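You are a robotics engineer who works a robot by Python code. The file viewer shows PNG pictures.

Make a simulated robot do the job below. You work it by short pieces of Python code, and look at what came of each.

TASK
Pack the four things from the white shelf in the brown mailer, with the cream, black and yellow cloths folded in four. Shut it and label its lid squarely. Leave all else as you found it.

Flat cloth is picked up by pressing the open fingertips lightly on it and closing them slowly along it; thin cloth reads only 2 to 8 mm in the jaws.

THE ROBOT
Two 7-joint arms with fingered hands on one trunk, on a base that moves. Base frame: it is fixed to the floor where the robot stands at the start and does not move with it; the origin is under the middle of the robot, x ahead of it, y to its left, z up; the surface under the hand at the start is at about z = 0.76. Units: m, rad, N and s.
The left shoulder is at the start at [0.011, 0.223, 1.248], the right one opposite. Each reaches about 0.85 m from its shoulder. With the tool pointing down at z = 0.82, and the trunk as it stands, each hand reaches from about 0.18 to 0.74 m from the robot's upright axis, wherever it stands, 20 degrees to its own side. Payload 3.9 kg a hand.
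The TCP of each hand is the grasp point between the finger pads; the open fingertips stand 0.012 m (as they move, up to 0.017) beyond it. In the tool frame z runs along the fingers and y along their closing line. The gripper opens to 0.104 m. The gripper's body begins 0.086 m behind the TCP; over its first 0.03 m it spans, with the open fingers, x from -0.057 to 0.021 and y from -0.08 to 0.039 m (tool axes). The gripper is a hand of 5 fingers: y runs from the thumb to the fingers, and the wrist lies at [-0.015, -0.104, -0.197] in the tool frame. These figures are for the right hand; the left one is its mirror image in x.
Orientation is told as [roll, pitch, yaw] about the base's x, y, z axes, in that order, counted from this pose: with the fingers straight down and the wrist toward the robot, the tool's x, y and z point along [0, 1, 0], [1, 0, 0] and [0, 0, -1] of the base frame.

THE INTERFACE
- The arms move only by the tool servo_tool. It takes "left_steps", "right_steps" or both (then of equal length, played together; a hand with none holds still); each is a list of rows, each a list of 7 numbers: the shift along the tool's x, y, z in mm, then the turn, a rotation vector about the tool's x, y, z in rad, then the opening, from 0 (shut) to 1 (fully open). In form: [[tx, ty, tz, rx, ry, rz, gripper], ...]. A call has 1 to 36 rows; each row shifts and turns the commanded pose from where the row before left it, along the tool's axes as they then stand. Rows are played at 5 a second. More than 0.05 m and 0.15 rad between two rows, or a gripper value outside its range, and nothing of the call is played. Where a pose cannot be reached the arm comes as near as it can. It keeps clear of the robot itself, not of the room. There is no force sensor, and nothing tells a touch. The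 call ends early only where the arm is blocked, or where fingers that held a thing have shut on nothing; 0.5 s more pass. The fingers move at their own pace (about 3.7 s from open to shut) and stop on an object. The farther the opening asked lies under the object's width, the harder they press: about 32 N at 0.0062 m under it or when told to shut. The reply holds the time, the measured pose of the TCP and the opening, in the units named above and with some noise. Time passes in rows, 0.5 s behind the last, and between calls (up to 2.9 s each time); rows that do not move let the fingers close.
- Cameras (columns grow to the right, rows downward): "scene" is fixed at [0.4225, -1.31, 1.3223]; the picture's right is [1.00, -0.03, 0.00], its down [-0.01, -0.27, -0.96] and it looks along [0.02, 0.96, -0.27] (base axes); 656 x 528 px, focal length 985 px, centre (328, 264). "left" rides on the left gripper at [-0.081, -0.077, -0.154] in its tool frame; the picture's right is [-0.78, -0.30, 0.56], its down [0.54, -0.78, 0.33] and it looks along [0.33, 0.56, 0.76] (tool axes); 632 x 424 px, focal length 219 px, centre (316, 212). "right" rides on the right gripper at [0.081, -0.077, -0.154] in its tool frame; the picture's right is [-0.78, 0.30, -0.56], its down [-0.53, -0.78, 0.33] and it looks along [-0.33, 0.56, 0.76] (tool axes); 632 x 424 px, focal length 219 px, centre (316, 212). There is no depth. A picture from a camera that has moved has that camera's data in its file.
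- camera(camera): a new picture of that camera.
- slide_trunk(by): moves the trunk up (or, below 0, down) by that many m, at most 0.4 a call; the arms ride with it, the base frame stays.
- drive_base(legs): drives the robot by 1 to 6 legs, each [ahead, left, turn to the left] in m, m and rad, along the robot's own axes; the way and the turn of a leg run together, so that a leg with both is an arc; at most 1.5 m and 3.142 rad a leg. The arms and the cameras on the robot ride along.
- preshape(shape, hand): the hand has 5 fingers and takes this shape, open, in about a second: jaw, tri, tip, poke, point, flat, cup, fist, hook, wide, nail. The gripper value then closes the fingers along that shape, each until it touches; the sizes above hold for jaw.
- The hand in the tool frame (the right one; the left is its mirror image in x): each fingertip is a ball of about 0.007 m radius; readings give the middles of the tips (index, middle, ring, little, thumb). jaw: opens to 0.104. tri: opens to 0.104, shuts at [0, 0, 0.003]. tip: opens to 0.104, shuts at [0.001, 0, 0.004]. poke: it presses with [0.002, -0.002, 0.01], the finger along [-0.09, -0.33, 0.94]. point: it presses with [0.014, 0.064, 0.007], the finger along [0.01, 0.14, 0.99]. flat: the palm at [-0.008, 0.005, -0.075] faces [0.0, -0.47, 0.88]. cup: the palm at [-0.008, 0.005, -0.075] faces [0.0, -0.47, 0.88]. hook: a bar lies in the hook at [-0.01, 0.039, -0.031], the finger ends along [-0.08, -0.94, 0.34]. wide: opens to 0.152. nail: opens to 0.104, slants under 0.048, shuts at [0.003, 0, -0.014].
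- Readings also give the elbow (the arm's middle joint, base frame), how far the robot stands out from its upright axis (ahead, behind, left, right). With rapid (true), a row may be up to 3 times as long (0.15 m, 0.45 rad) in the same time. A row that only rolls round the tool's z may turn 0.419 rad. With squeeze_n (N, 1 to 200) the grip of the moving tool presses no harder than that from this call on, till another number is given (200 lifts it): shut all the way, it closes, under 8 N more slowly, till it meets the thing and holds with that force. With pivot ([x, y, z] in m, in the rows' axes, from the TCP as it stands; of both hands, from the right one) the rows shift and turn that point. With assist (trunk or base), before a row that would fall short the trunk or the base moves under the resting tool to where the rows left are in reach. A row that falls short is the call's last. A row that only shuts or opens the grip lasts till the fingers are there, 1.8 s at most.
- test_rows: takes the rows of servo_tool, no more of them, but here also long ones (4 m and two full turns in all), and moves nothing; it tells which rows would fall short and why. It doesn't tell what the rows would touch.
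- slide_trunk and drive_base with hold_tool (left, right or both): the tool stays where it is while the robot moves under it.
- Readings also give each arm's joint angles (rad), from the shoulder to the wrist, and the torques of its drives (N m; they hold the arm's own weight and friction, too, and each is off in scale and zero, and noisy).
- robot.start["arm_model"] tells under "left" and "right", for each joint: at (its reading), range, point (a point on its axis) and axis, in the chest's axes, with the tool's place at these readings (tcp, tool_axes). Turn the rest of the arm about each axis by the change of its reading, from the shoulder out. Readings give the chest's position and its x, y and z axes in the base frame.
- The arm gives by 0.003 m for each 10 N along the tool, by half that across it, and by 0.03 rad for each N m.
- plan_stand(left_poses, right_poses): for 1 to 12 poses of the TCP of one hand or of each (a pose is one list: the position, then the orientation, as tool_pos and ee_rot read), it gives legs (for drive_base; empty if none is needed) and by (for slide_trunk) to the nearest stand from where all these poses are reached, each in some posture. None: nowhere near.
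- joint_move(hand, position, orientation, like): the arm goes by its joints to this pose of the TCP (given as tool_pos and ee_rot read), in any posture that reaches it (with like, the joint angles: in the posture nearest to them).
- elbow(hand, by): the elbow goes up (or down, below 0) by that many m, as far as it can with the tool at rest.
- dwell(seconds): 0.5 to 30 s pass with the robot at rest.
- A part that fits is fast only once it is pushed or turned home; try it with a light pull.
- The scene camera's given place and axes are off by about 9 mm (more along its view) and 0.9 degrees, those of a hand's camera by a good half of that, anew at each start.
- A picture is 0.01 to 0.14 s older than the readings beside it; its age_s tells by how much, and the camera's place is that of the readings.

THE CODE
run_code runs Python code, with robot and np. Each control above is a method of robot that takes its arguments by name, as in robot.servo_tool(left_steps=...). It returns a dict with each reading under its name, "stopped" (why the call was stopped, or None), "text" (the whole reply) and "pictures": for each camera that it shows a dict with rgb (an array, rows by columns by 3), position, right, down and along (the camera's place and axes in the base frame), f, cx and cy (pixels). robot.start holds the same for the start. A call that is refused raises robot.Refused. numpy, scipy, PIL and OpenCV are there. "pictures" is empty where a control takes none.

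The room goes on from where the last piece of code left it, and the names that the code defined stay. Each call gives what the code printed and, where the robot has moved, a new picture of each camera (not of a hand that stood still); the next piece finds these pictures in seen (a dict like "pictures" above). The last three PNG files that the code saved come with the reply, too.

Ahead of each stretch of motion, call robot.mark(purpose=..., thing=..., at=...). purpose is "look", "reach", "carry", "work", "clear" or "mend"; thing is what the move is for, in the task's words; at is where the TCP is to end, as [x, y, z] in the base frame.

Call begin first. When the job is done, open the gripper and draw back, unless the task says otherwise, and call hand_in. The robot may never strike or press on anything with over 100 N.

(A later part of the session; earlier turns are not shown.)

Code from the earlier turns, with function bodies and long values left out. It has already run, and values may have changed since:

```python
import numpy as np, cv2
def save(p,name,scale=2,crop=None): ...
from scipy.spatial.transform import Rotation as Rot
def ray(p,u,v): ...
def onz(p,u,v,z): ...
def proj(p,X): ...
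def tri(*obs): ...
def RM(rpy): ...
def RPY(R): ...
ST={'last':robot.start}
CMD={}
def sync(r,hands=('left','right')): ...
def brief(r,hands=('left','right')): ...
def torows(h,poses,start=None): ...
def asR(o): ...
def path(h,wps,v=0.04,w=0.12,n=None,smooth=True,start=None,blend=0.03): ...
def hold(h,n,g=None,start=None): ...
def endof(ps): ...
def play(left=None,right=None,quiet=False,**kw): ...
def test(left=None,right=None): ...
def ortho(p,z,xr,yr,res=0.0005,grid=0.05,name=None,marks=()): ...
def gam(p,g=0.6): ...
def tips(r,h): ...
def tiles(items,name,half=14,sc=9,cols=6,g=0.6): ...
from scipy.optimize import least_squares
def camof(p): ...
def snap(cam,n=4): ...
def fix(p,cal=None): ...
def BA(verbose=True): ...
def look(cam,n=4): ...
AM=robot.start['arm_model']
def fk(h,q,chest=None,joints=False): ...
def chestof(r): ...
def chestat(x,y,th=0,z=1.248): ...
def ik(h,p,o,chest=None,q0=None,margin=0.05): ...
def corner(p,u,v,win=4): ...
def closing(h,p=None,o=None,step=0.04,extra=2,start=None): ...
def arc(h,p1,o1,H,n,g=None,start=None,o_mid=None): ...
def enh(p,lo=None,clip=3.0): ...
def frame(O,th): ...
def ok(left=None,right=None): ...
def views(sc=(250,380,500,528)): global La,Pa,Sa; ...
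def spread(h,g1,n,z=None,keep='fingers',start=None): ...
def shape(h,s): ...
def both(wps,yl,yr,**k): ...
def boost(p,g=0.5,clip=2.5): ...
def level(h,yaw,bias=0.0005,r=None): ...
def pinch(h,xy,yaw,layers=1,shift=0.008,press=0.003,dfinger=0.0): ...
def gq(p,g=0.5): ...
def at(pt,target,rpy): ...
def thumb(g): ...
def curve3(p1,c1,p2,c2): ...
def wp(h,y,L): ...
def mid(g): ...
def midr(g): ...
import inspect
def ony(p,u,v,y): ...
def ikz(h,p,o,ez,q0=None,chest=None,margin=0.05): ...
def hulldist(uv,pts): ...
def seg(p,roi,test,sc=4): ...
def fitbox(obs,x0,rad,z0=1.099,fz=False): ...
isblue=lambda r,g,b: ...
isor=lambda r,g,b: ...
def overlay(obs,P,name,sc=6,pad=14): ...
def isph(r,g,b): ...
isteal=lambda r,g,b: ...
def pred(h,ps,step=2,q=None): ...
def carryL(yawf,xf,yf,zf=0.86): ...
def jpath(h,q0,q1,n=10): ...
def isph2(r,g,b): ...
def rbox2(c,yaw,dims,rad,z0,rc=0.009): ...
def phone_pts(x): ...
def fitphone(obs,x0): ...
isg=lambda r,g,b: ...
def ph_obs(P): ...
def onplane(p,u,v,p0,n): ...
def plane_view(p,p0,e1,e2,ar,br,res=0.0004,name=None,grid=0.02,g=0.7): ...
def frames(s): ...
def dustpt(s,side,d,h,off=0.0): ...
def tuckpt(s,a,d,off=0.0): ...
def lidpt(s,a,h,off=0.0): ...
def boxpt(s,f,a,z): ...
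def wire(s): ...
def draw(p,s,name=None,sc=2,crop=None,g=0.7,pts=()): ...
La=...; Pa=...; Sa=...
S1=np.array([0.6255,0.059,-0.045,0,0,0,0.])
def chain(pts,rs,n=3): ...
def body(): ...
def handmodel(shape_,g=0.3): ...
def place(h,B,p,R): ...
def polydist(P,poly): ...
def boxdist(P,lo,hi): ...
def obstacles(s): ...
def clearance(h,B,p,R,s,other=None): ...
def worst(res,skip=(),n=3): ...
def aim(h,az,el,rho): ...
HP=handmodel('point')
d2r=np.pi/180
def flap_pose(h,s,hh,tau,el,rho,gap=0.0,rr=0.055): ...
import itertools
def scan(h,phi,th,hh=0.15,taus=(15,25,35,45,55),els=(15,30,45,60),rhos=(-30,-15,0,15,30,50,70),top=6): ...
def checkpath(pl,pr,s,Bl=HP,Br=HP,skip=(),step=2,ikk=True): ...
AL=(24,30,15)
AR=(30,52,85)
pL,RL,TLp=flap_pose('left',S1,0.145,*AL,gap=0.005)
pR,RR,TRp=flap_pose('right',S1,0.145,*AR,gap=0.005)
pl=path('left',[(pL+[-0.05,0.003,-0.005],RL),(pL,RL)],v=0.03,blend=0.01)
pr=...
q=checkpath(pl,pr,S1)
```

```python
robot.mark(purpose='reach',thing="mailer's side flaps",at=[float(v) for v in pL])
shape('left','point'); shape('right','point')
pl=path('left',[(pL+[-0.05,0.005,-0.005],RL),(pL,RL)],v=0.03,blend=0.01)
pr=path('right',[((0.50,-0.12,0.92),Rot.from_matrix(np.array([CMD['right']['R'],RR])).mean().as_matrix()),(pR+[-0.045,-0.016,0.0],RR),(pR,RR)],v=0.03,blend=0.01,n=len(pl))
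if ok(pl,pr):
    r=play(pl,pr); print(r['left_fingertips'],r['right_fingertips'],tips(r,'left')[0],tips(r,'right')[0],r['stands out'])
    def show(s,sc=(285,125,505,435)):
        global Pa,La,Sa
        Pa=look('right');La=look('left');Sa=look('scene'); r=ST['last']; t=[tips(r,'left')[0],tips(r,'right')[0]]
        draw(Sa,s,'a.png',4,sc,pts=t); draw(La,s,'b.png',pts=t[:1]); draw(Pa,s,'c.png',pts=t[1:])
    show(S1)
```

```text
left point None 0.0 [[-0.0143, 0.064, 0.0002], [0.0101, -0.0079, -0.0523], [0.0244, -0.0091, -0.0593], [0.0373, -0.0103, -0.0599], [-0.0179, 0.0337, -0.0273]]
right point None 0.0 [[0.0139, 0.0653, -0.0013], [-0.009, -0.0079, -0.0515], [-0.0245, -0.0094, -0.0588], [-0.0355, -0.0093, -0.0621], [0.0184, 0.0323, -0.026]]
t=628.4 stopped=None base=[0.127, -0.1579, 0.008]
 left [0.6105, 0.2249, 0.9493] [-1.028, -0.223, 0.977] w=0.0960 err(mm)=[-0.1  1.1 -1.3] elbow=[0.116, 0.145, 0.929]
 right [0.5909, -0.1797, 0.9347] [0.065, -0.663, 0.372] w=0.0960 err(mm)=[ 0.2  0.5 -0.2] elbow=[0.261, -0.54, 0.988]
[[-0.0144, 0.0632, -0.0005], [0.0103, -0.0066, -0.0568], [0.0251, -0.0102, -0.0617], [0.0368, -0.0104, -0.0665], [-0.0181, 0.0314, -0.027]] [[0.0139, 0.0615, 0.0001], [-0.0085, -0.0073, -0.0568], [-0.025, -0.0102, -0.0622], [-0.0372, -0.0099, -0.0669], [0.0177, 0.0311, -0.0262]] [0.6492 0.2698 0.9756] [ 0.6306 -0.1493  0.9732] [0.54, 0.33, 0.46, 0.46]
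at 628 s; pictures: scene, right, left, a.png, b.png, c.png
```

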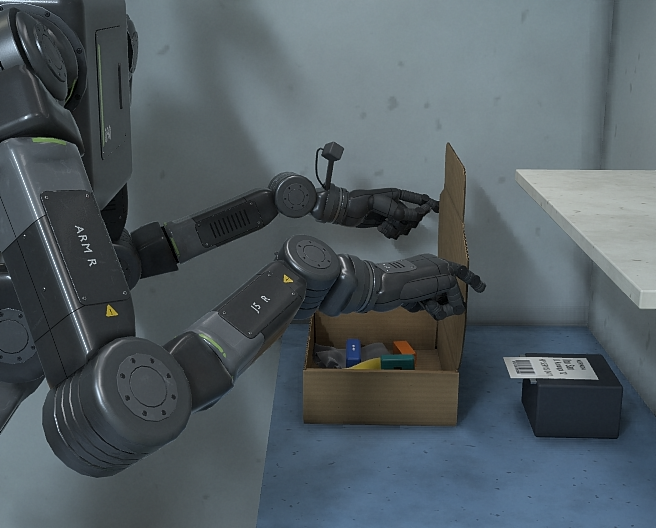

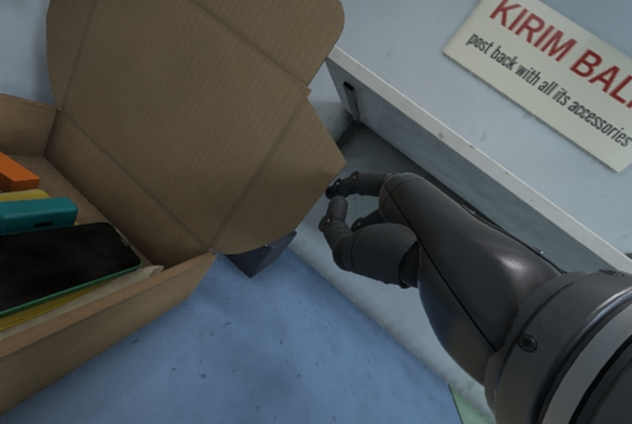

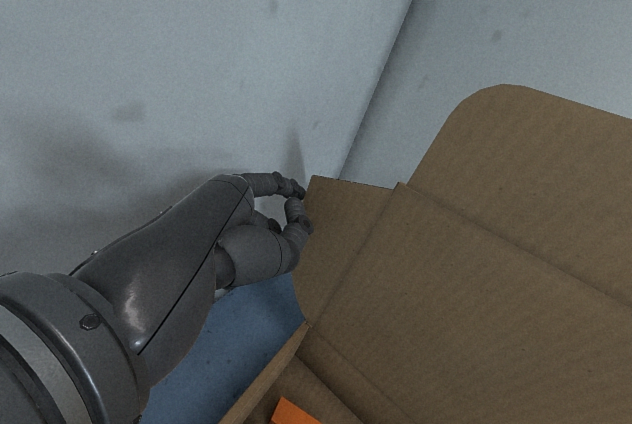

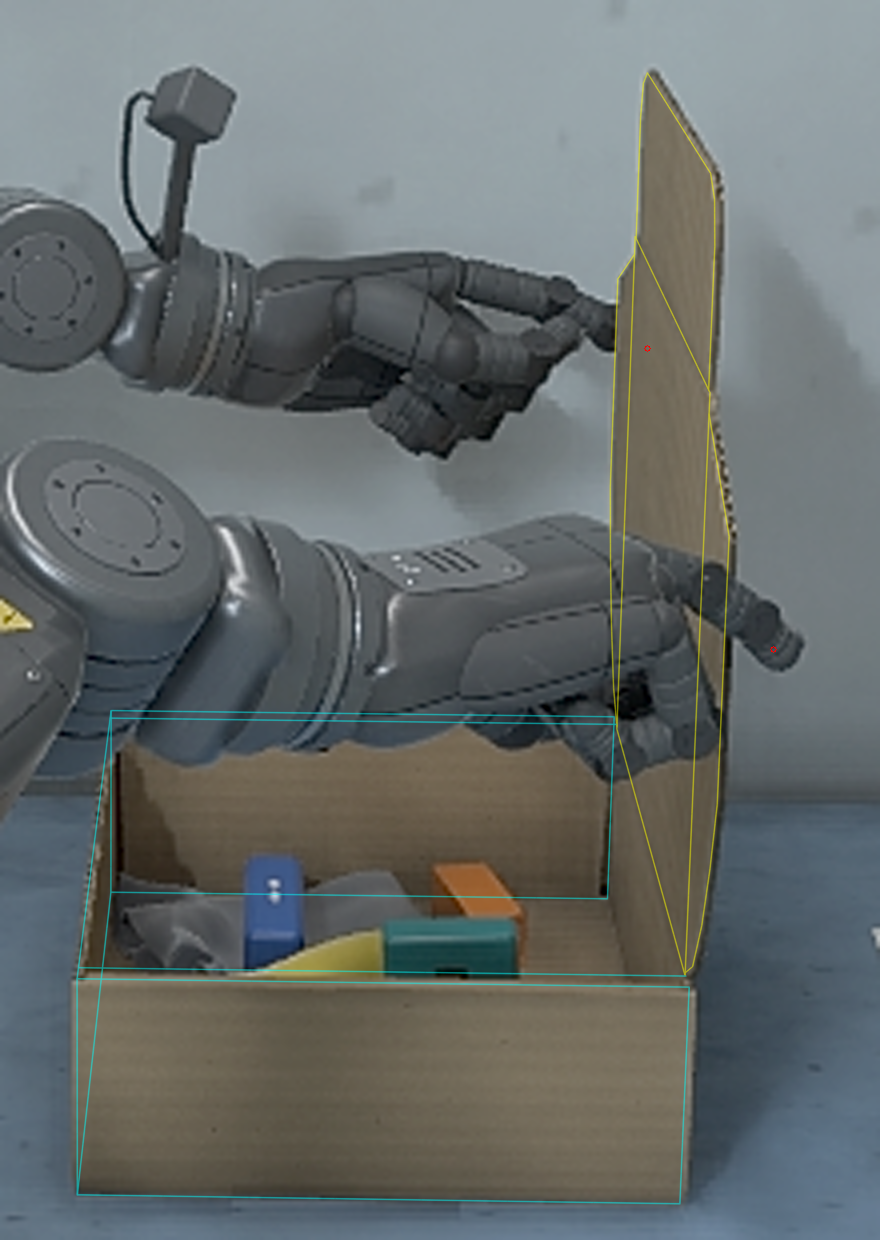

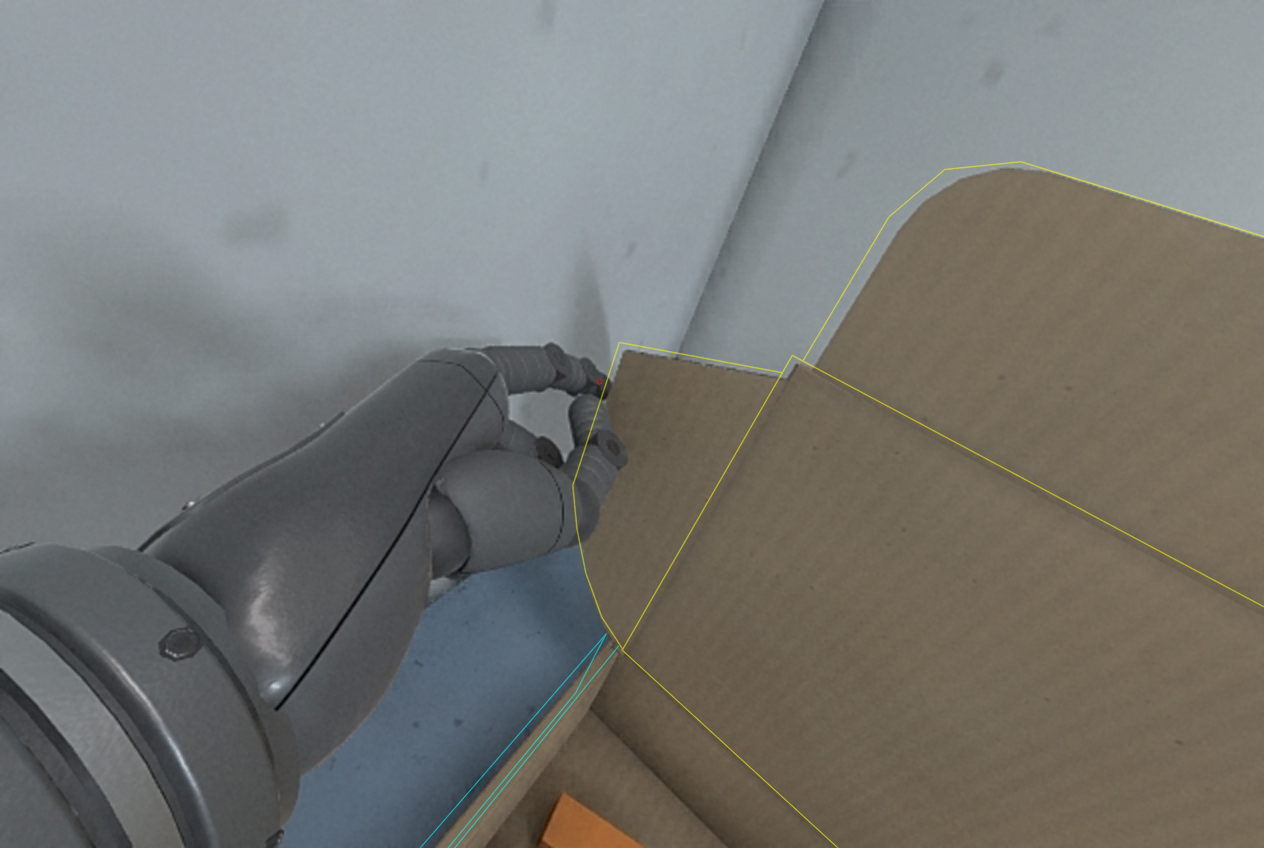

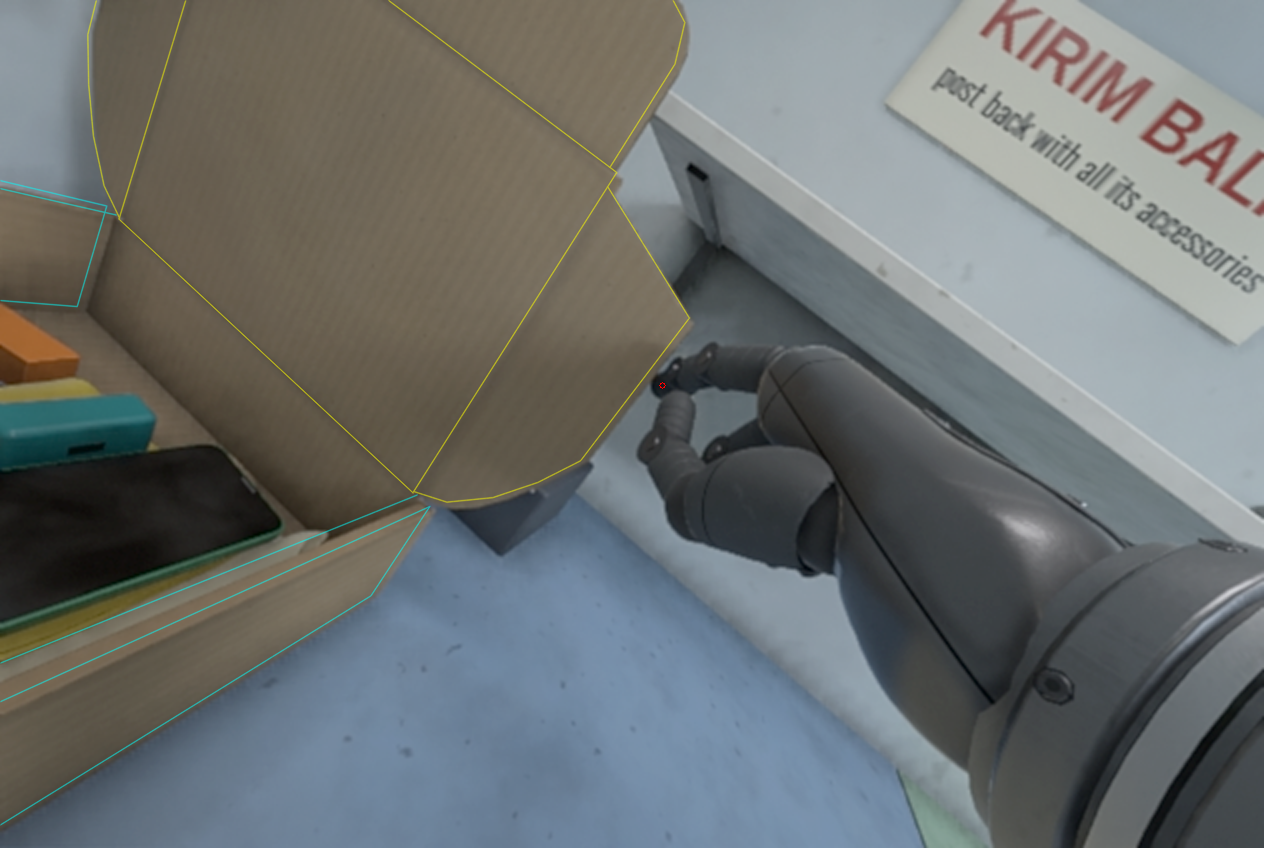

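```python
S1[1]=0.057
TP={'left':np.array([-0.0144,0.0632,-0.0003]),'right':np.array([0.0139,0.0622,0.0])}
def ang_at(phi):
    k=[0,30,60,90,105,130]
    L=np.array([(24,30,15),(25,30,15),(28,30,18),(32,30,22),(35,30,25),(40,30,25)]); R=np.array([(30,52,85),(30,52,85),(33,52,85),(38,52,85),(42,52,85),(50,52,85)])
    return [np.interp(phi,k,L[:,i]) for i in range(3)],[np.interp(phi,k,R[:,i]) for i in range(3)]
def fold_rows(seq,base,hh=0.145):
    pl,pr,ss=[],[],[]
    for phi,th,gap in seq:
        s=base.copy(); s[3]=th*d2r; s[4]=s[5]=phi*d2r; al,ar=ang_at(phi)
        p,R,_=flap_pose('left',s,hh,*al,gap=gap); pl.append((p,R,1.0))
        p,R,_=flap_pose('right',s,hh,*ar,gap=gap); pr.append((p,R,1.0)); ss.append(s)
    return pl,pr,ss
pl,pr,ss=fold_rows([(0,0,0.001),(3,0,-0.001),(9,0,-0.0015),(17,0,-0.001),(26,0,-0.0005),(35,0,0),(42,0,0)],S1)
if ok(pl,pr):
    robot.mark(purpose='work',thing="mailer's side flaps",at=[float(v) for v in pl[-1][0]])
    r=play(pl,pr); print(tips(r,'left')[0],tips(r,'right')[0],r['stands out'])
    show(ss[-1])
```

```text
t=630.3 stopped=None base=[0.127, -0.1579, 0.008]
 left [0.5611, 0.211, 0.9485] [-1.033, -0.227, 0.946] w=0.0000 err(mm)=[-1.1  5.9 -1. ] elbow=[0.061, 0.145, 0.937]
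 right [0.5466, -0.1633, 0.9352] [0.08, -0.667, 0.366] w=0.0960 err(mm)=[ 1.  -3.4 -0.3] elbow=[0.235, -0.532, 0.973]
[0.6023 0.2665 0.9768] [ 0.5889 -0.1374  0.9746] [0.49, 0.33, 0.45, 0.45]
at 630 s; pictures: scene, right, left, a.png, b.png, c.png
```

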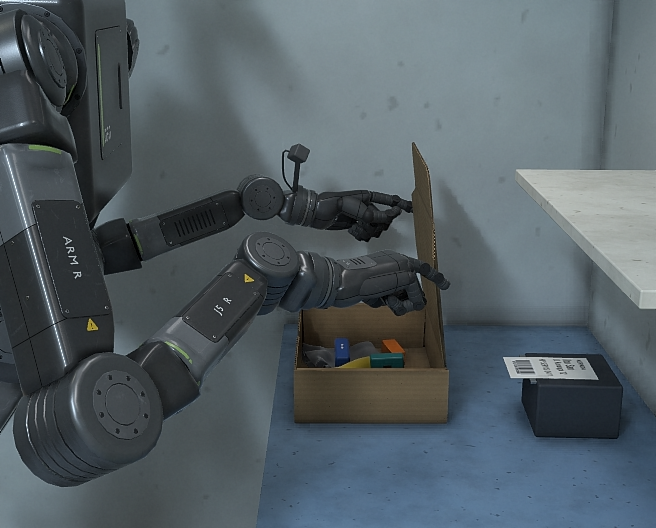

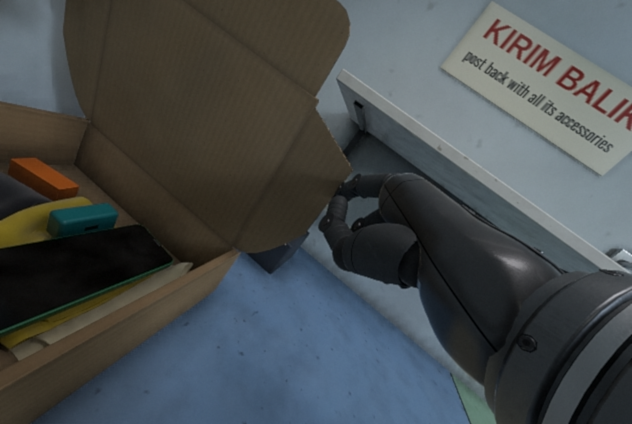

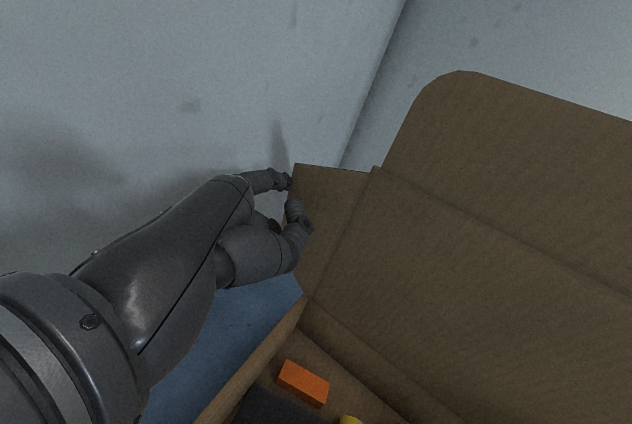

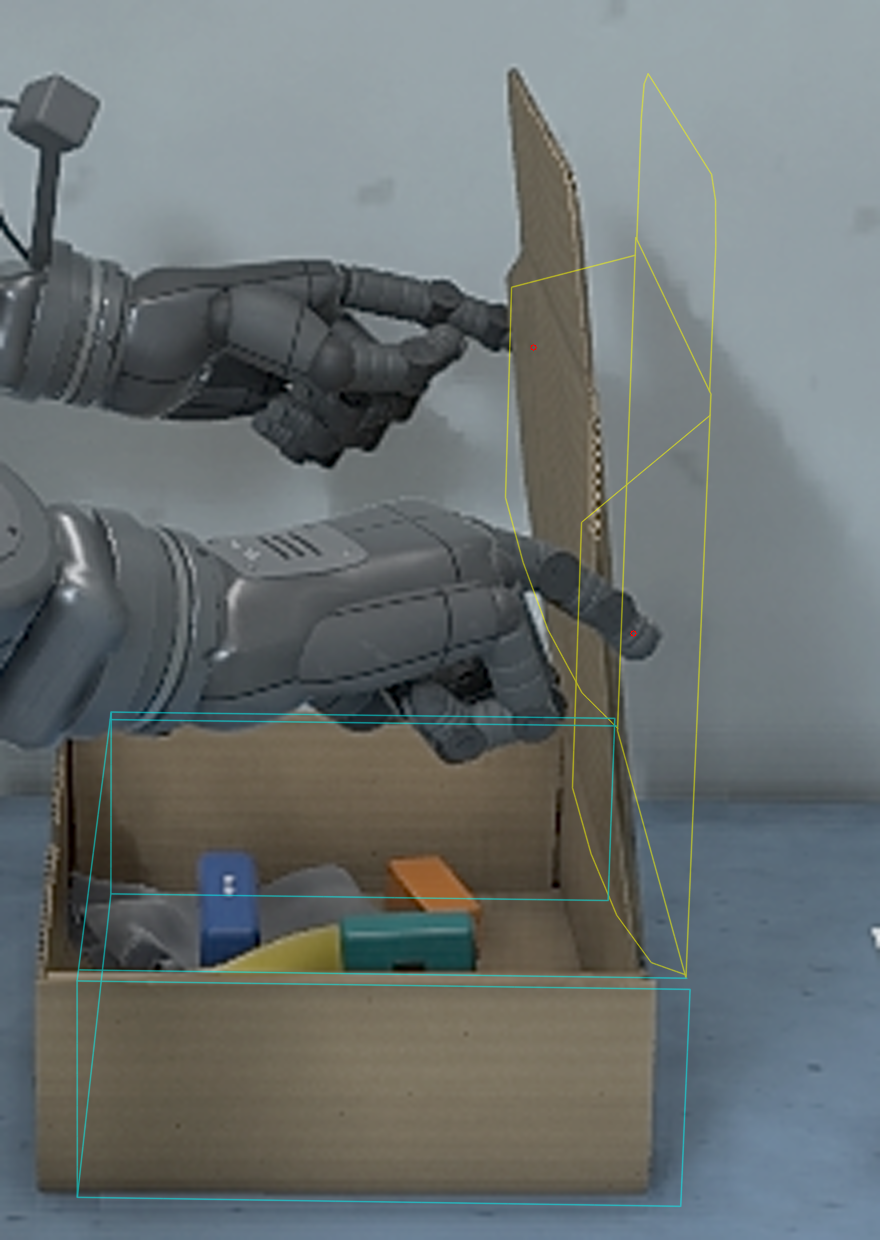

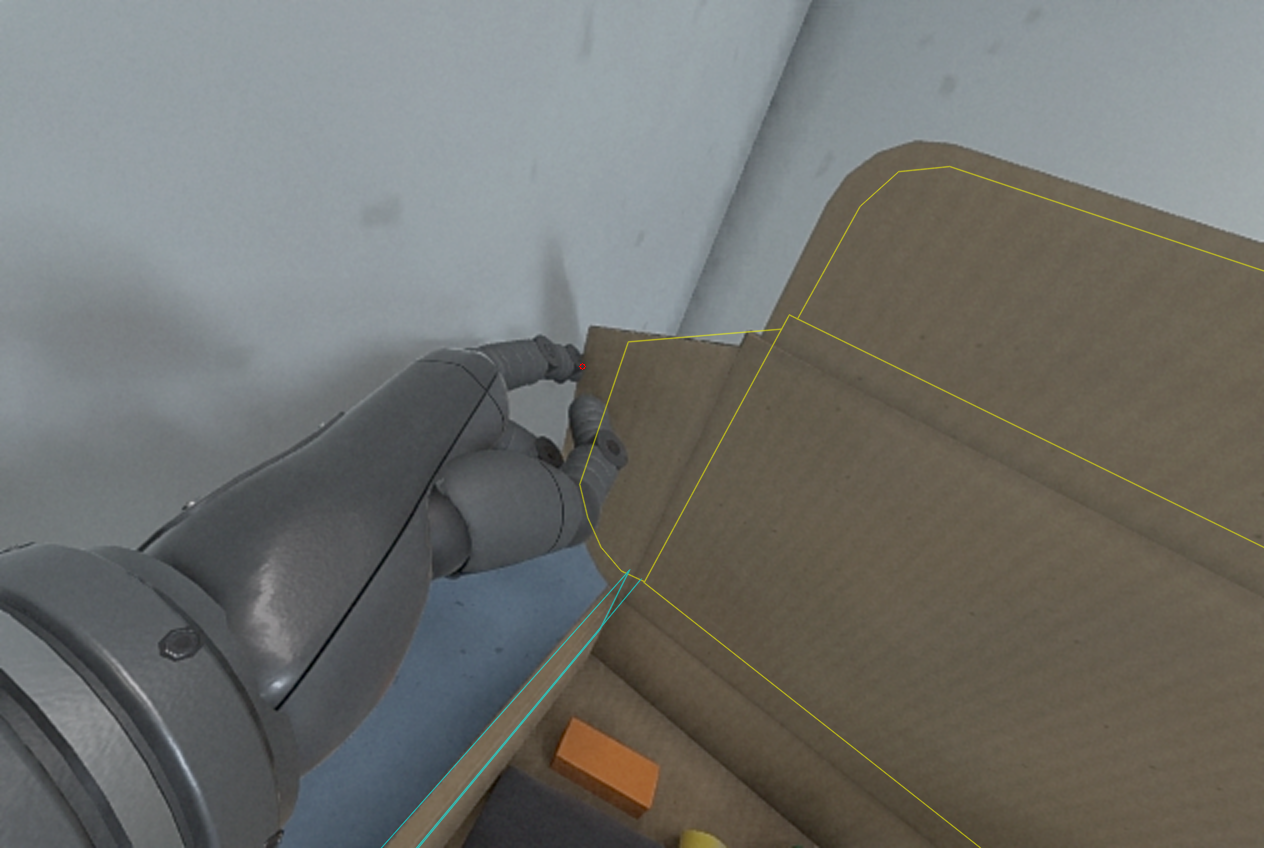

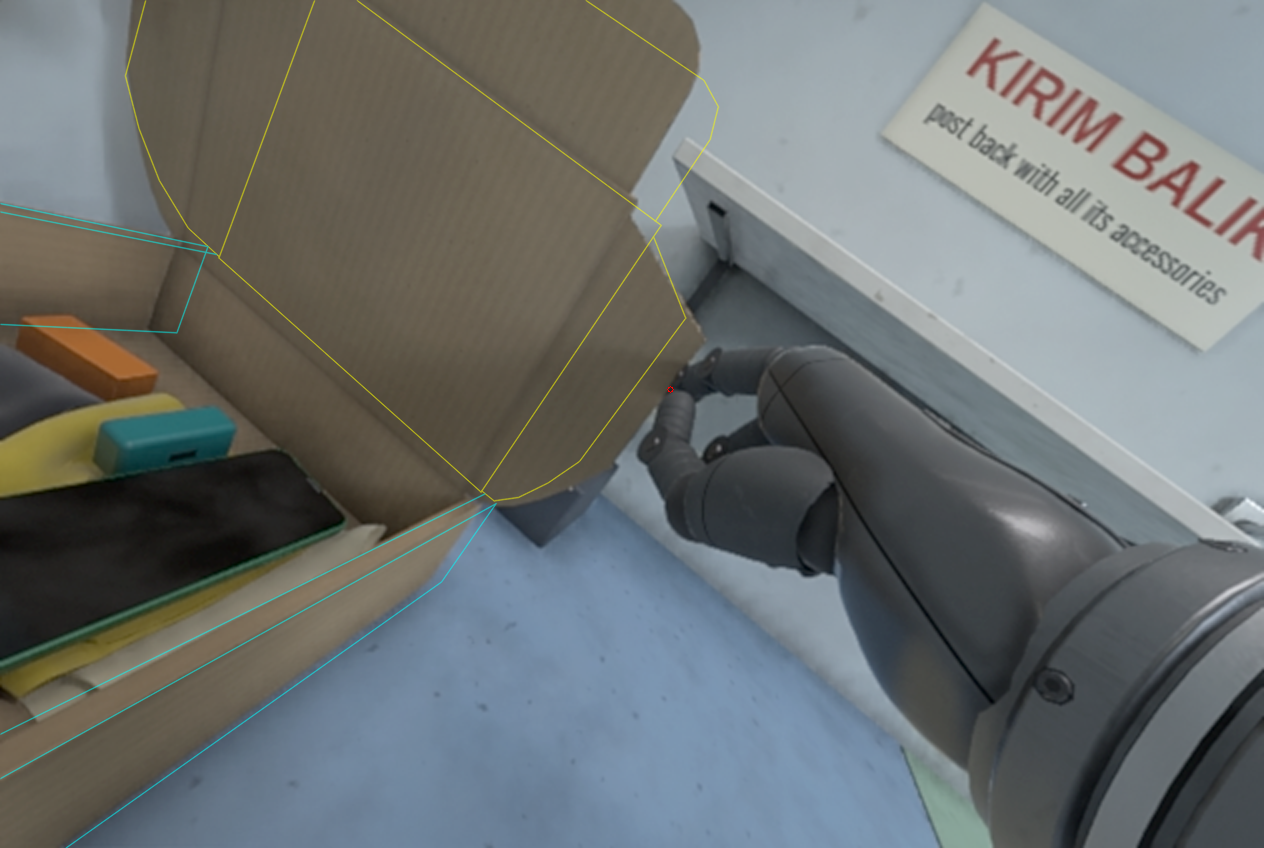

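```python
def fitstate(obs,s0,free=(0,1,2,3,4,5,6),prior=0.3):
    """obs: (picture, function of state -> 3D point, u, v)"""
    free=list(free); sc=np.array([0.01,0.01,0.05,0.3,0.5,0.5,0.5])[free]
    def f(x):
        s=s0.copy(); s[free]=x; out=[]
        for p,fn,u,v in obs:
            X=fn(s); d=np.linalg.norm(np.array(p['position'])-X)/p['f']*1000
            out+=list((proj(p,X)-[u,v])*d)
        return np.r_[out,(x-s0[free])/sc*prior]
    r_=least_squares(f,s0[free],loss='soft_l1',f_scale=1.5,x_scale=sc); s=s0.copy(); s[free]=r_.x
    print('state',np.round(s[:3],4),np.round(s[3:]/d2r,1),'res',np.round(r_.fun[:2*len(obs)],1)); return s
K=dict(dLo=lambda s:dustpt(s,1,0.066,0.170),dRo=lambda s:dustpt(s,-1,0.066,0.170),dLi=lambda s:dustpt(s,1,0,0.193),dRi=lambda s:dustpt(s,-1,0,0.193),
 cL=lambda s:lidpt(s,0.134,0.2),cR=lambda s:lidpt(s,-0.134,0.2),hL=lambda s:lidpt(s,0.134,0),hR=lambda s:lidpt(s,-0.134,0),
 FRb=lambda s:boxpt(s,0.203,-0.146,0.76),BRb=lambda s:boxpt(s,-0.003,-0.146,0.76),FRt=lambda s:boxpt(s,0.203,-0.146,0.838),BRt=lambda s:boxpt(s,-0.003,-0.146,0.838),FLt=lambda s:boxpt(s,0.203,0.146,0.838))
def S4(u,v,x0=285,y0=125,sc=4): return (x0+u/sc,y0+v/sc)
obs=[(La,K['dLo'],295,162.5),(La,K['dLi'],369,173),(La,K['cL'],374,165.5),(La,K['hL'],309,296),(Pa,K['dRo'],352,170.5),(Pa,K['cR'],318.5,100.5),(Pa,K['hR'],235,248.5),
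 (Sa,K['FRb'],*S4(39,1190)),(Sa,K['BRb'],*S4(648,1193)),(Sa,K['FRt'],*S4(37,977)),(Sa,K['BRt'],*S4(655,982)),(Sa,K['dRo'],*S4(599,540))]
S2=fitstate(obs,S1+[-0.014,0,0,0.17,0.1,0.1,0],free=(0,1,2,3,4,5))
show(S2); r=ST['last']; print(r['text'])
```

```text
state [ 0.6099  0.0621 -0.0263] [7.3 3.  5.2 0. ] res [-0.3 -0.5  1.1 -0.1  0.1 -0.5  4.5  2.1  0.8 -0.8 -1.2 -1.5 -4.7 -2.7 -0.2  1.4  0.2  1.9  0.2  0.4  0.8  0.1 -0.2 -0.2]
time: 630.3
left_tool_pos: [0.5611, 0.211, 0.9485]
left_ee_rot: [-1.033, -0.227, 0.946]
left_gripper_width: 0.0
left_shape: point
left_fingertips: [[-0.0108, 0.0737, -0.0053], [0.0103, -0.0066, -0.0568], [0.0251, -0.0102, -0.0617], [0.0368, -0.0104, -0.0665], [-0.0181, 0.0314, -0.027]]
left_joint angles: [-0.284, 0.225, 0.377, 2.094, 0.435, -0.581, 0.939]
left_joint torques: [3.47, 3.35, -3.14, 8.58, 1.2, 1.15, -0.35]
left_elbow: [0.061, 0.145, 0.937]
right_tool_pos: [0.5466, -0.1633, 0.9352]
right_ee_rot: [0.08, -0.667, 0.366]
right_gripper_width: 0.096
right_shape: point
right_fingertips: [[0.0091, 0.0627, -0.0001], [-0.0085, -0.0073, -0.0568], [-0.025, -0.0102, -0.0622], [-0.0372, -0.0099, -0.0669], [0.0177, 0.0311, -0.0262]]
right_joint angles: [0.304, 0.536, -0.997, 2.133, -0.436, -0.855, 1.068]
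right_joint torques: [8.59, -2.97, 1.88, 7.91, -0.17, 2.52, -0.3]
right_elbow: [0.235, -0.532, 0.973]
left joints allow a turn about the tool's z of: [5.411, -1.571]
right joints allow a turn about the tool's z of: [1.222, -3.84]
trunk travel left (down, up): [-0.361, 0.03]
robot x, y, heading: [0.127, -0.1579, 0.008]
stands out: [0.49, 0.33, 0.45, 0.45]
chest position: [0.0958, -0.1567, 1.2465]
chest axes: [[1.0, 0.0076, -0.004], [-0.0076, 1.0, -0.0007], [0.004, 0.0007, 1.0]]
at 630 s; pictures: a.png, b.png, c.png
```

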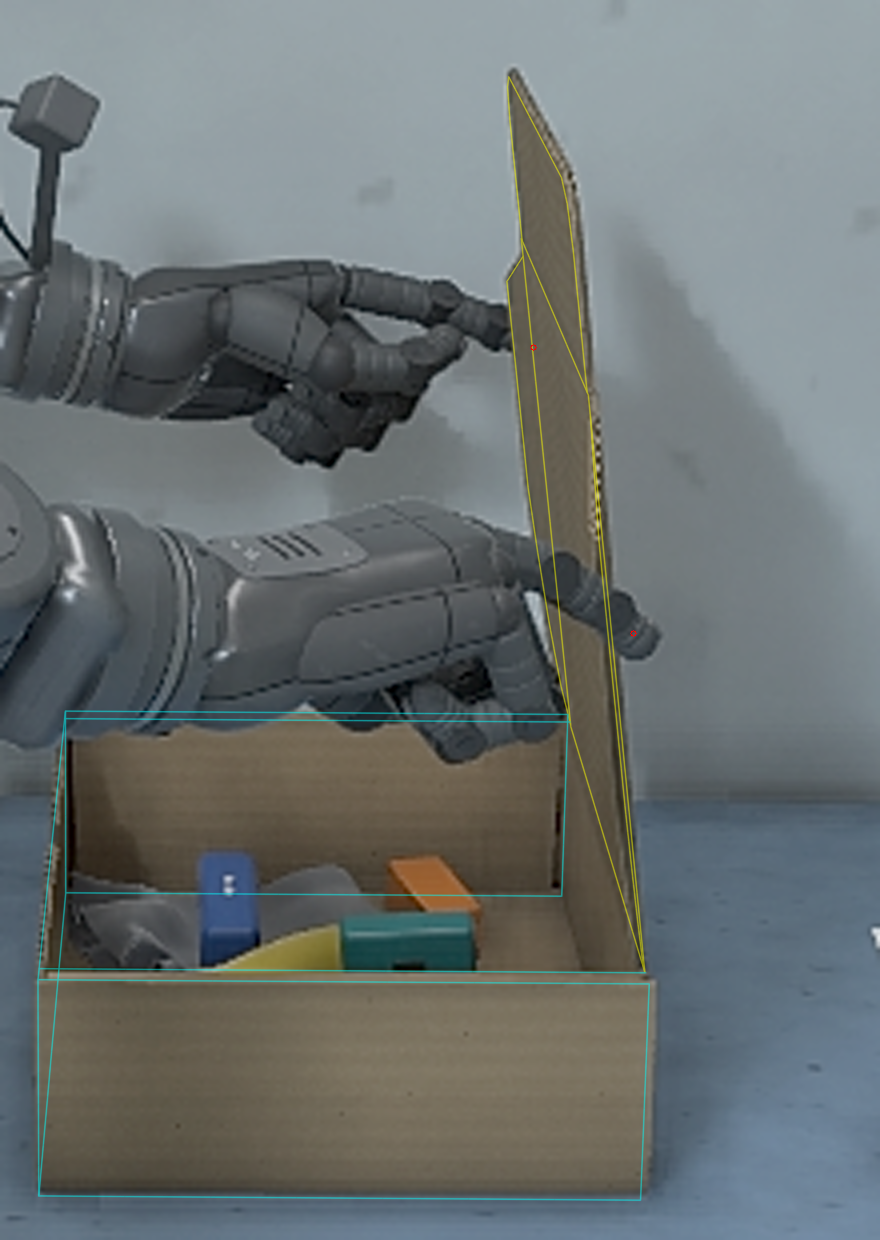

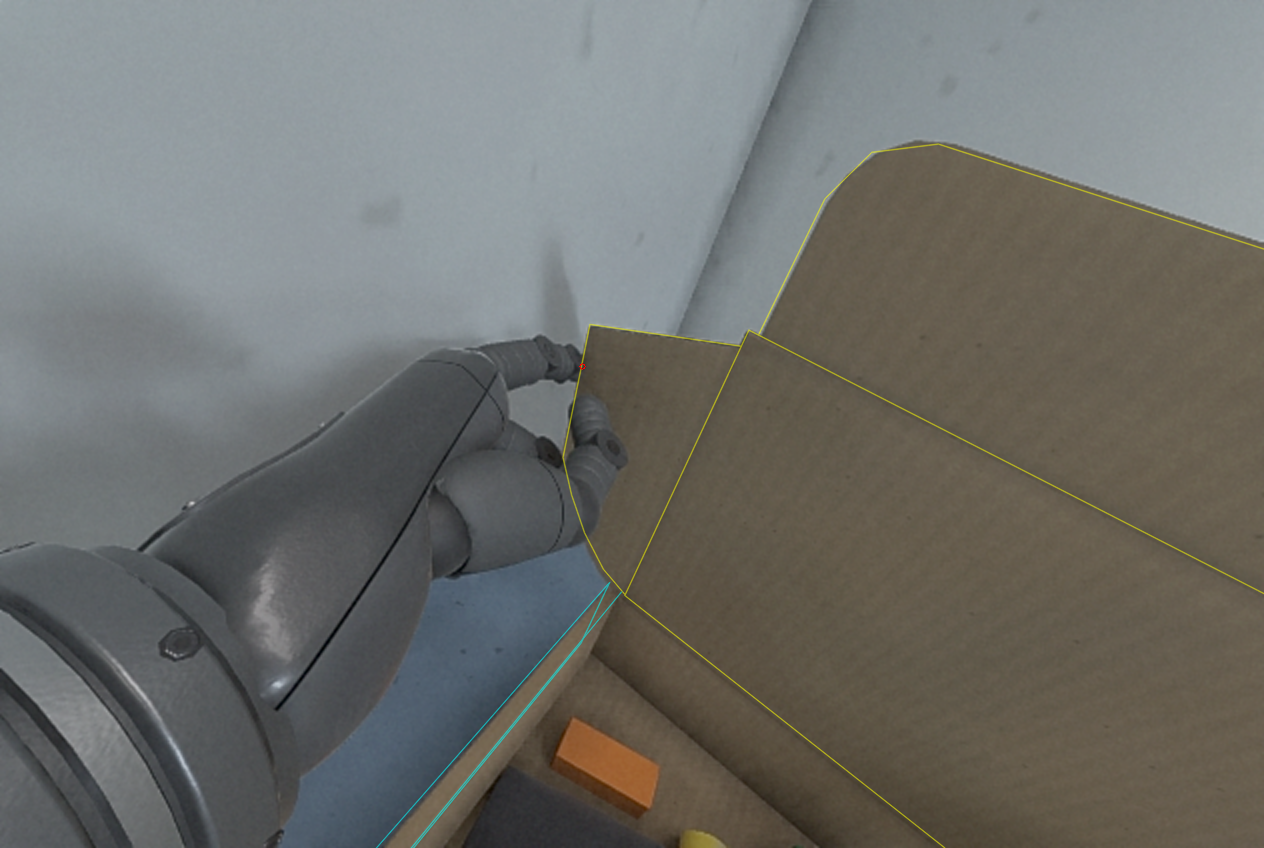

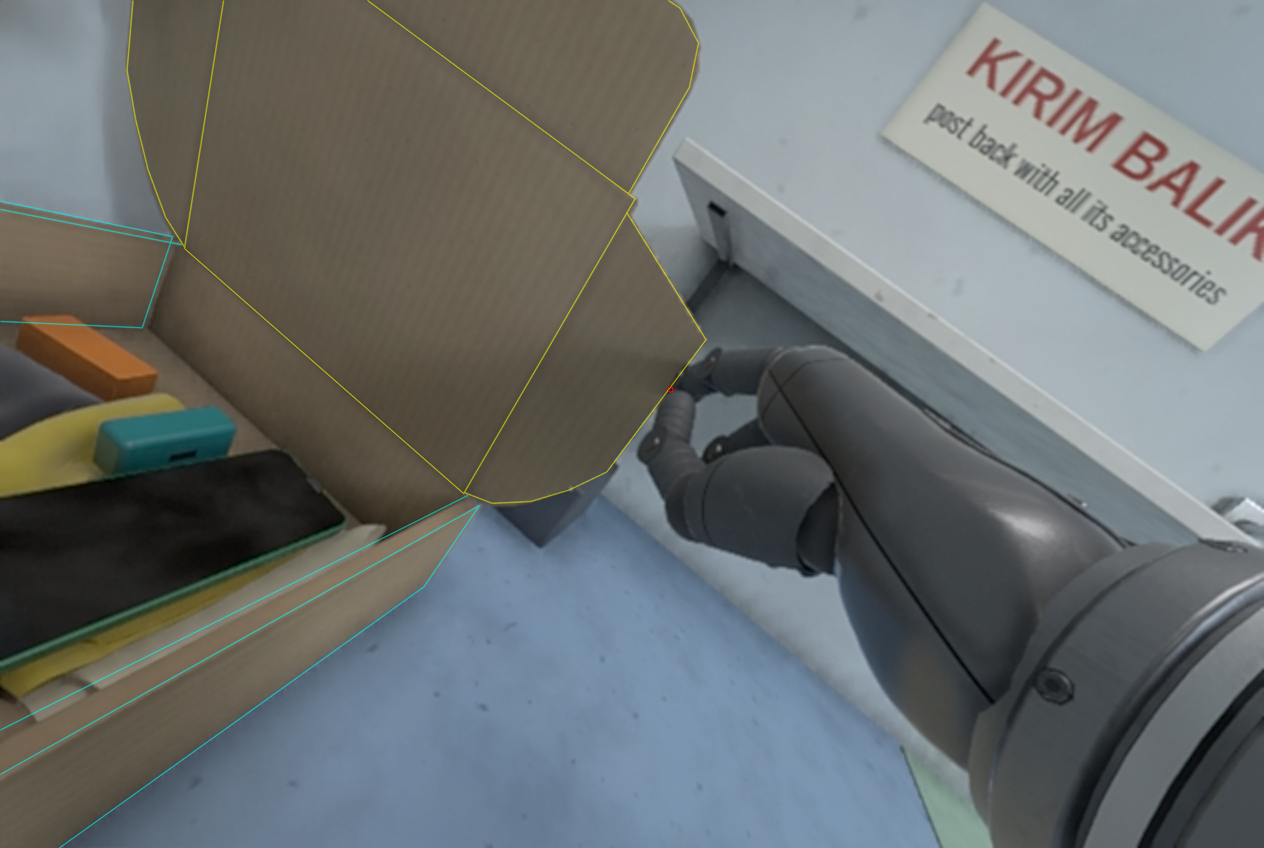

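```python
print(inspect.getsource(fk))
for h in ('left','right'):
    print(h,np.round(Rot.from_matrix(RM(ST['last'][h+'_ee_rot'])@CMD[h]['R'].T).as_rotvec(),3))
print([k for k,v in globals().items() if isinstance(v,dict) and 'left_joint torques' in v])
```

```text
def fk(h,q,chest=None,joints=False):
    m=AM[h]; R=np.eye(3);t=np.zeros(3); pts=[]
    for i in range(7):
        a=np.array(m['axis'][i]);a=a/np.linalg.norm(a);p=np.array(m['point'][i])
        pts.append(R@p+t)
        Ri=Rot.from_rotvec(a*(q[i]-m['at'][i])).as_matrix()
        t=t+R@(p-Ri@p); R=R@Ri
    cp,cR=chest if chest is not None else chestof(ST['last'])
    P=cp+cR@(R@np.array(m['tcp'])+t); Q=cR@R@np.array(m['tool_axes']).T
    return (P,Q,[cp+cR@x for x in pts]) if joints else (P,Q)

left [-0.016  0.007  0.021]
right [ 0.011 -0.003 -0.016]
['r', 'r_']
at 630 s; pictures: none, as the robot has not moved
```

```python
def kin(h,q,chest=None):
    m=AM[h]; R=np.eye(3);t=np.zeros(3); pts=[];axs=[]
    for i in range(7):
        a=np.array(m['axis'][i]);a=a/np.linalg.norm(a);p=np.array(m['point'][i])
        pts.append(R@p+t); axs.append(R@a)
        Ri=Rot.from_rotvec(a*(q[i]-m['at'][i])).as_matrix(); t=t+R@(p-Ri@p); R=R@Ri
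    cp,cR=chest if chest is not None else chestof(ST['last'])
    return cp+cR@(R@np.array(m['tcp'])+t),cR@R@np.array(m['tool_axes']).T,np.array([cp+cR@x for x in pts]),np.array([cR@a for a in axs])
def jac(h,q,X,upto=7):
    P,Q,pts,axs=kin(h,q); J=np.cross(axs,X-pts); J[upto:]=0; return J
def gravA(h,q):
    P,Q,pts,axs=kin(h,q); sg=1 if h=='left' else -1
    locs=[(pts[3],3),(pts[5],4),(P+Q@[0.015*sg,-0.03,-0.12],7)]
    return np.stack([jac(h,q,X,u)[:,2]*9.81 for X,u in locs],1)
GD=[('left',[1.208,0.152,-1.731,1.279,1.571,-0.661,-0.489],[14.49,-1.44,6.37,0.91,0.28,0.76,0.1]),('right',[1.096,1.347,-1.531,1.751,1.908,-0.672,-0.887],[10.05,5.79,7.49,1.69,0.36,0.43,-0.17])]
A=np.vstack([gravA(h,q) for h,q,t in GD]); b=np.concatenate([t for h,q,t in GD])
MASS=np.linalg.lstsq(A,b,rcond=None)[0]; print(MASS,np.round(A@MASS-b,2))
def force(h,r=None,X=None):
    r=r or ST['last']; q=r[h+'_joint angles']; X=tips(r,h)[0] if X is None else X
    d=np.array(r[h+'_joint torques'])-gravA(h,q)@MASS; w=1/np.array([1,1,0.7,0.7,0.25,0.25,0.2]); J=jac(h,q,X)
    F=np.linalg.lstsq(J*w[:,None],d*w,rcond=None)[0]; return np.round(F,1),np.round(d-J@F,2)
print(force('left'),force('right'))
```

```text
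[2.0108 1.4603 0.7357] [ 0.7  -0.33  0.47  0.99 -0.13 -0.28 -0.1  -0.78 -1.   -0.5  -0.53 -0.1  -0.09  0.17]
(array([ -0.8, -10.5,   1.6]), array([-0.93, -0.34, -0.36, -0.81,  0.08,  0.36,  0.09])) (array([1.5, 9.6, 1.3]), array([-0.01,  0.74,  0.07, -0.15, -0.05,  0.12, -0.23]))
at 630 s; pictures: none, as the robot has not moved
```

```python
S3=S2.copy(); S3[3:]=0; S3[1]=0.061
HJ=handmodel('jaw',0.3)
def pose_to(h,s,hh,ang,gap):
    p,R,_=flap_pose(h,s,hh,*ang,gap=gap); return (p,R,1.0)
sa=S3.copy(); sa[3]=4*d2r; sb=S3.copy(); sb[3]=1*d2r
pl=[pose_to('left',sa,0.145,(26,30,16),-0.008),pose_to('left',sb,0.145,(26,30,16),-0.002),pose_to('left',S3,0.145,(26,30,16),0.004)]
pr=[pose_to('right',sa,0.145,(31,52,85),-0.004),pose_to('right',sb,0.145,(31,52,85),-0.001),pose_to('right',S3,0.145,(31,52,85),0.004)]
c=endof(pl); pl+=path('left',[(c['p']+[-0.04,0.006,0],),((0.49,0.19,0.925),(-0.45,-0.2,0.45)),((0.42,0.155,0.885),(0,-0.1,-0.026))],start=c,v=0.035,blend=0.015)
p,R,_=flap_pose('right',S3,0.10,42,50,85,gap=0.003)
pr+=path('right',[(p,R)],start=endof(pr),n=6)
print(len(pl),len(pr)); q=checkpath(pl,pr,S3,step=1); print({h:np.round(v,2) for h,v in q.items()}); print(ok(pl,pr))
```

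```text
17 9
0  L [0.576 0.215 0.949] [tip-dL -8 index-dL 10] ik el[0.08 0.15 0.93] R [ 0.566 -0.17   0.935] [tip-dR -8 index-dR 6] ik el[ 0.25 -0.54  0.98]
1  L [0.586 0.22  0.95 ] [tip-dL -3 index-dL 4] ik el[0.09 0.15 0.93] R [ 0.575 -0.173  0.936] [tip-dR -3 index-dR 1] ik el[ 0.26 -0.54  0.99]
2  L [0.59  0.226 0.95 ] [tip-dL 3 index-dL 6] ik el[0.09 0.16 0.93] R [ 0.58  -0.178  0.935] [tip-dR 3 index-dR 4] ik el[ 0.26 -0.55  0.99]
3  L [0.576 0.228 0.95 ] [tip-dL 2 palm-wall 11] ik el[0.08 0.16 0.94] R [ 0.581 -0.178  0.931] [tip-dR 3 index-dR 4] ik el[ 0.26 -0.55  0.99]
4  L [0.552 0.23  0.949] [palm-wall 9 curled-wall 10] ik el[0.05 0.16 0.95] R [ 0.583 -0.178  0.922] [tip-dR 2 index-dR 4] ik el[ 0.25 -0.55  0.99]
5  L [0.54  0.224 0.945] [palm-wall 13 curled-wall 14] ik el[0.04 0.18 0.96] R [ 0.584 -0.179  0.912] [tip-dR 2 index-dR 3] ik el[ 0.25 -0.56  1.  ]
6  L [0.529 0.217 0.941] [palm-wall 18 curled-wall 19] ik el[0.03 0.2  0.97] R [ 0.586 -0.179  0.902] [tip-dR 2 index-dR 3] ik el[ 0.25 -0.56  1.  ]
7  L [0.519 0.21  0.937] [palm-wall 25 curled-wall 26] ik el[0.03 0.22 0.98] R [ 0.588 -0.18   0.894] [tip-dR 2 index-dR 3] ik el[ 0.25 -0.56  1.  ]
8  L [0.509 0.203 0.933] [palm-wall 32 curled-wall 33] ik el[0.03 0.23 0.99] R [ 0.589 -0.18   0.889] [tip-dR 2 index-dR 3] ik el[ 0.25 -0.56  1.  ]
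9  L [0.499 0.196 0.929] [palm-wall 41 curled-wall 42] ik el[0.03 0.25 1.  ] R [ 0.589 -0.18   0.889] [tip-dR 2 index-dR 3] ik el[ 0.25 -0.56  1.  ]
10  L [0.488 0.189 0.924] [palm-wall 50 curled-wall 51] ik el[0.03 0.26 1.01] R [ 0.589 -0.18   0.889] [tip-dR 2 index-dR 3] ik el[ 0.25 -0.56  1.  ]
11  L [0.476 0.183 0.917] [palm-wall 61 curled-wall 62] ik el[0.03 0.27 1.02] R [ 0.589 -0.18   0.889] [tip-dR 2 index-dR 3] ik el[ 0.25 -0.56  1.  ]
12  L [0.463 0.176 0.909] [palm-wall 73 curled-wall 74] ik el[0.02 0.28 1.03] R [ 0.589 -0.18   0.889] [tip-dR 2 index-dR 3] ik el[ 0.25 -0.56  1.  ]
13  L [0.45  0.17  0.902] [tip-sideL 78 tip-sideL2 81] ik el[0.02 0.29 1.04] R [ 0.589 -0.18   0.889] [tip-dR 2 index-dR 3] ik el[ 0.25 -0.56  1.  ]
14  L [0.437 0.163 0.895] [tip-sideL 75 tip-sideL2 80] ik el[0.02 0.3  1.04] R [ 0.589 -0.18   0.889] [tip-dR 2 index-dR 3] ik el[ 0.25 -0.56  1.  ]
15  L [0.426 0.158 0.888] [tip-sideL 75 tip-sideL2 80] ik el[0.02 0.3  1.05] R [ 0.589 -0.18   0.889] [tip-dR 2 index-dR 3] ik el[ 0.25 -0.56  1.  ]
16  L [0.42  0.155 0.885] [tip-sideL 76 thumb-front 78] ik el[0.02 0.31 1.05] R [ 0.589 -0.18   0.889] [tip-dR 2 index-dR 3] ik el[ 0.25 -0.56  1.  ]
{'left': array([-0.59,  0.82,  0.14,  2.41,  0.38, -1.03,  0.56]), 'right': array([ 0.39,  0.64, -1.  ,  1.86, -0.33, -0.37,  1.09])}
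True
at 630 s; pictures: scene
```

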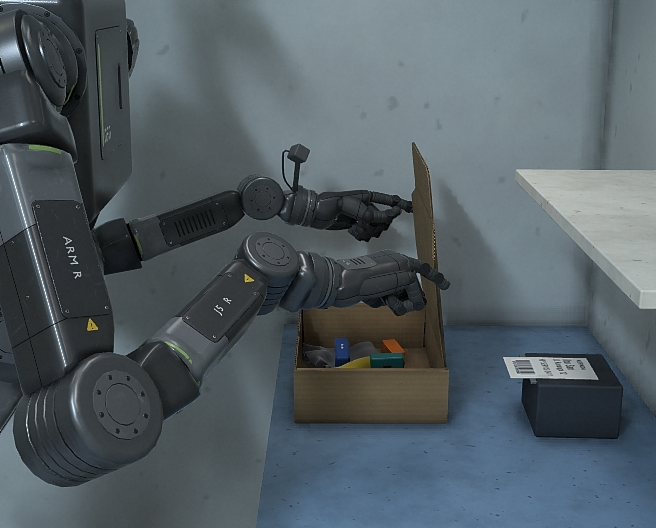

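```python
pl=pl[:3]; c=endof(pl); pl+=path('left',[(c['p']+[-0.045,0.004,0],)],start=c,n=4)
pr=pr[:3]+path('right',[(p,R)],start=endof(pr[:3]),n=4)
if ok(pl,pr):
    robot.mark(purpose='mend',thing="mailer's side flaps",at=[float(v) for v in pl[-1][0]])
    r=play(pl,pr); print(force('left'),force('right'))
    show(S3)
    cp,cR=chestof(r); ch=(cp+[-0.07,-0.05,0],cR); q=r['left_joint angles']
    st=dict(p=CMD['left']['p']+[-0.07,-0.05,0],R=CMD['left']['R'],g=1)
    for P_,R_,g_ in path('left',[((0.415,0.15,0.875),(0,-0.15,-0.026)),((0.409,0.15,0.815),)],start=st)[1::2]:
        q,e,a,el=ik('left',P_,R_,chest=ch,q0=q); print(np.round(P_,3),e,a,np.round(el,3),np.round(q,2))
```

```text
t=632.2 stopped=None base=[0.127, -0.1579, 0.008]
 left [0.5446, 0.2303, 0.9492] [-1.032, -0.234, 0.953] w=0.0960 err(mm)=[-0.8  0.5 -0.5] elbow=[0.044, 0.16, 0.946]
 right [0.5882, -0.1805, 0.8886] [0.07, -0.693, 0.6] w=0.0960 err(mm)=[-0.4 -0.4 -0.4] elbow=[0.254, -0.562, 1.0]
(array([-1. ,  0.3,  0.7]), array([-1.5 ,  0.51, -0.47, -1.17,  0.24,  0.46,  0.1 ])) (array([-1.7, -2.4,  2.1]), array([ 1.28,  0.86, -0.31, -0.2 ,  0.08,  0.1 , -0.26]))
[0.468 0.176 0.941] 0.0 0.0 [-0.036  0.141  0.96 ] [-0.39  0.37  0.39  2.1   0.53 -0.55  0.88]
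[0.457 0.171 0.927] 0.0 0.0 [-0.042  0.18   0.983] [-0.44  0.51  0.35  2.11  0.55 -0.59  0.8 ]
[0.446 0.165 0.914] 0.0 0.0 [-0.04   0.214  1.007] [-0.47  0.63  0.31  2.13  0.56 -0.64  0.73]
[0.435 0.16  0.9  ] 0.0 0.0 [-0.031  0.241  1.029] [-0.48  0.75  0.25  2.14  0.55 -0.7   0.65]
[0.424 0.155 0.887] 0.0 0.0 [-0.017  0.263  1.047] [-0.46  0.85  0.17  2.16  0.53 -0.79  0.58]
[0.414 0.15  0.861] 0.0 0.0 [-0.003  0.272  1.053] [-0.42  0.9   0.06  2.14  0.47 -0.84  0.5 ]
[0.409 0.15  0.815] 0.0 0.0 [-0.011  0.255  1.035] [-0.42  0.82 -0.01  2.04  0.4  -0.74  0.47]
at 632 s; pictures: scene, right, left, a.png, b.png, c.png
```

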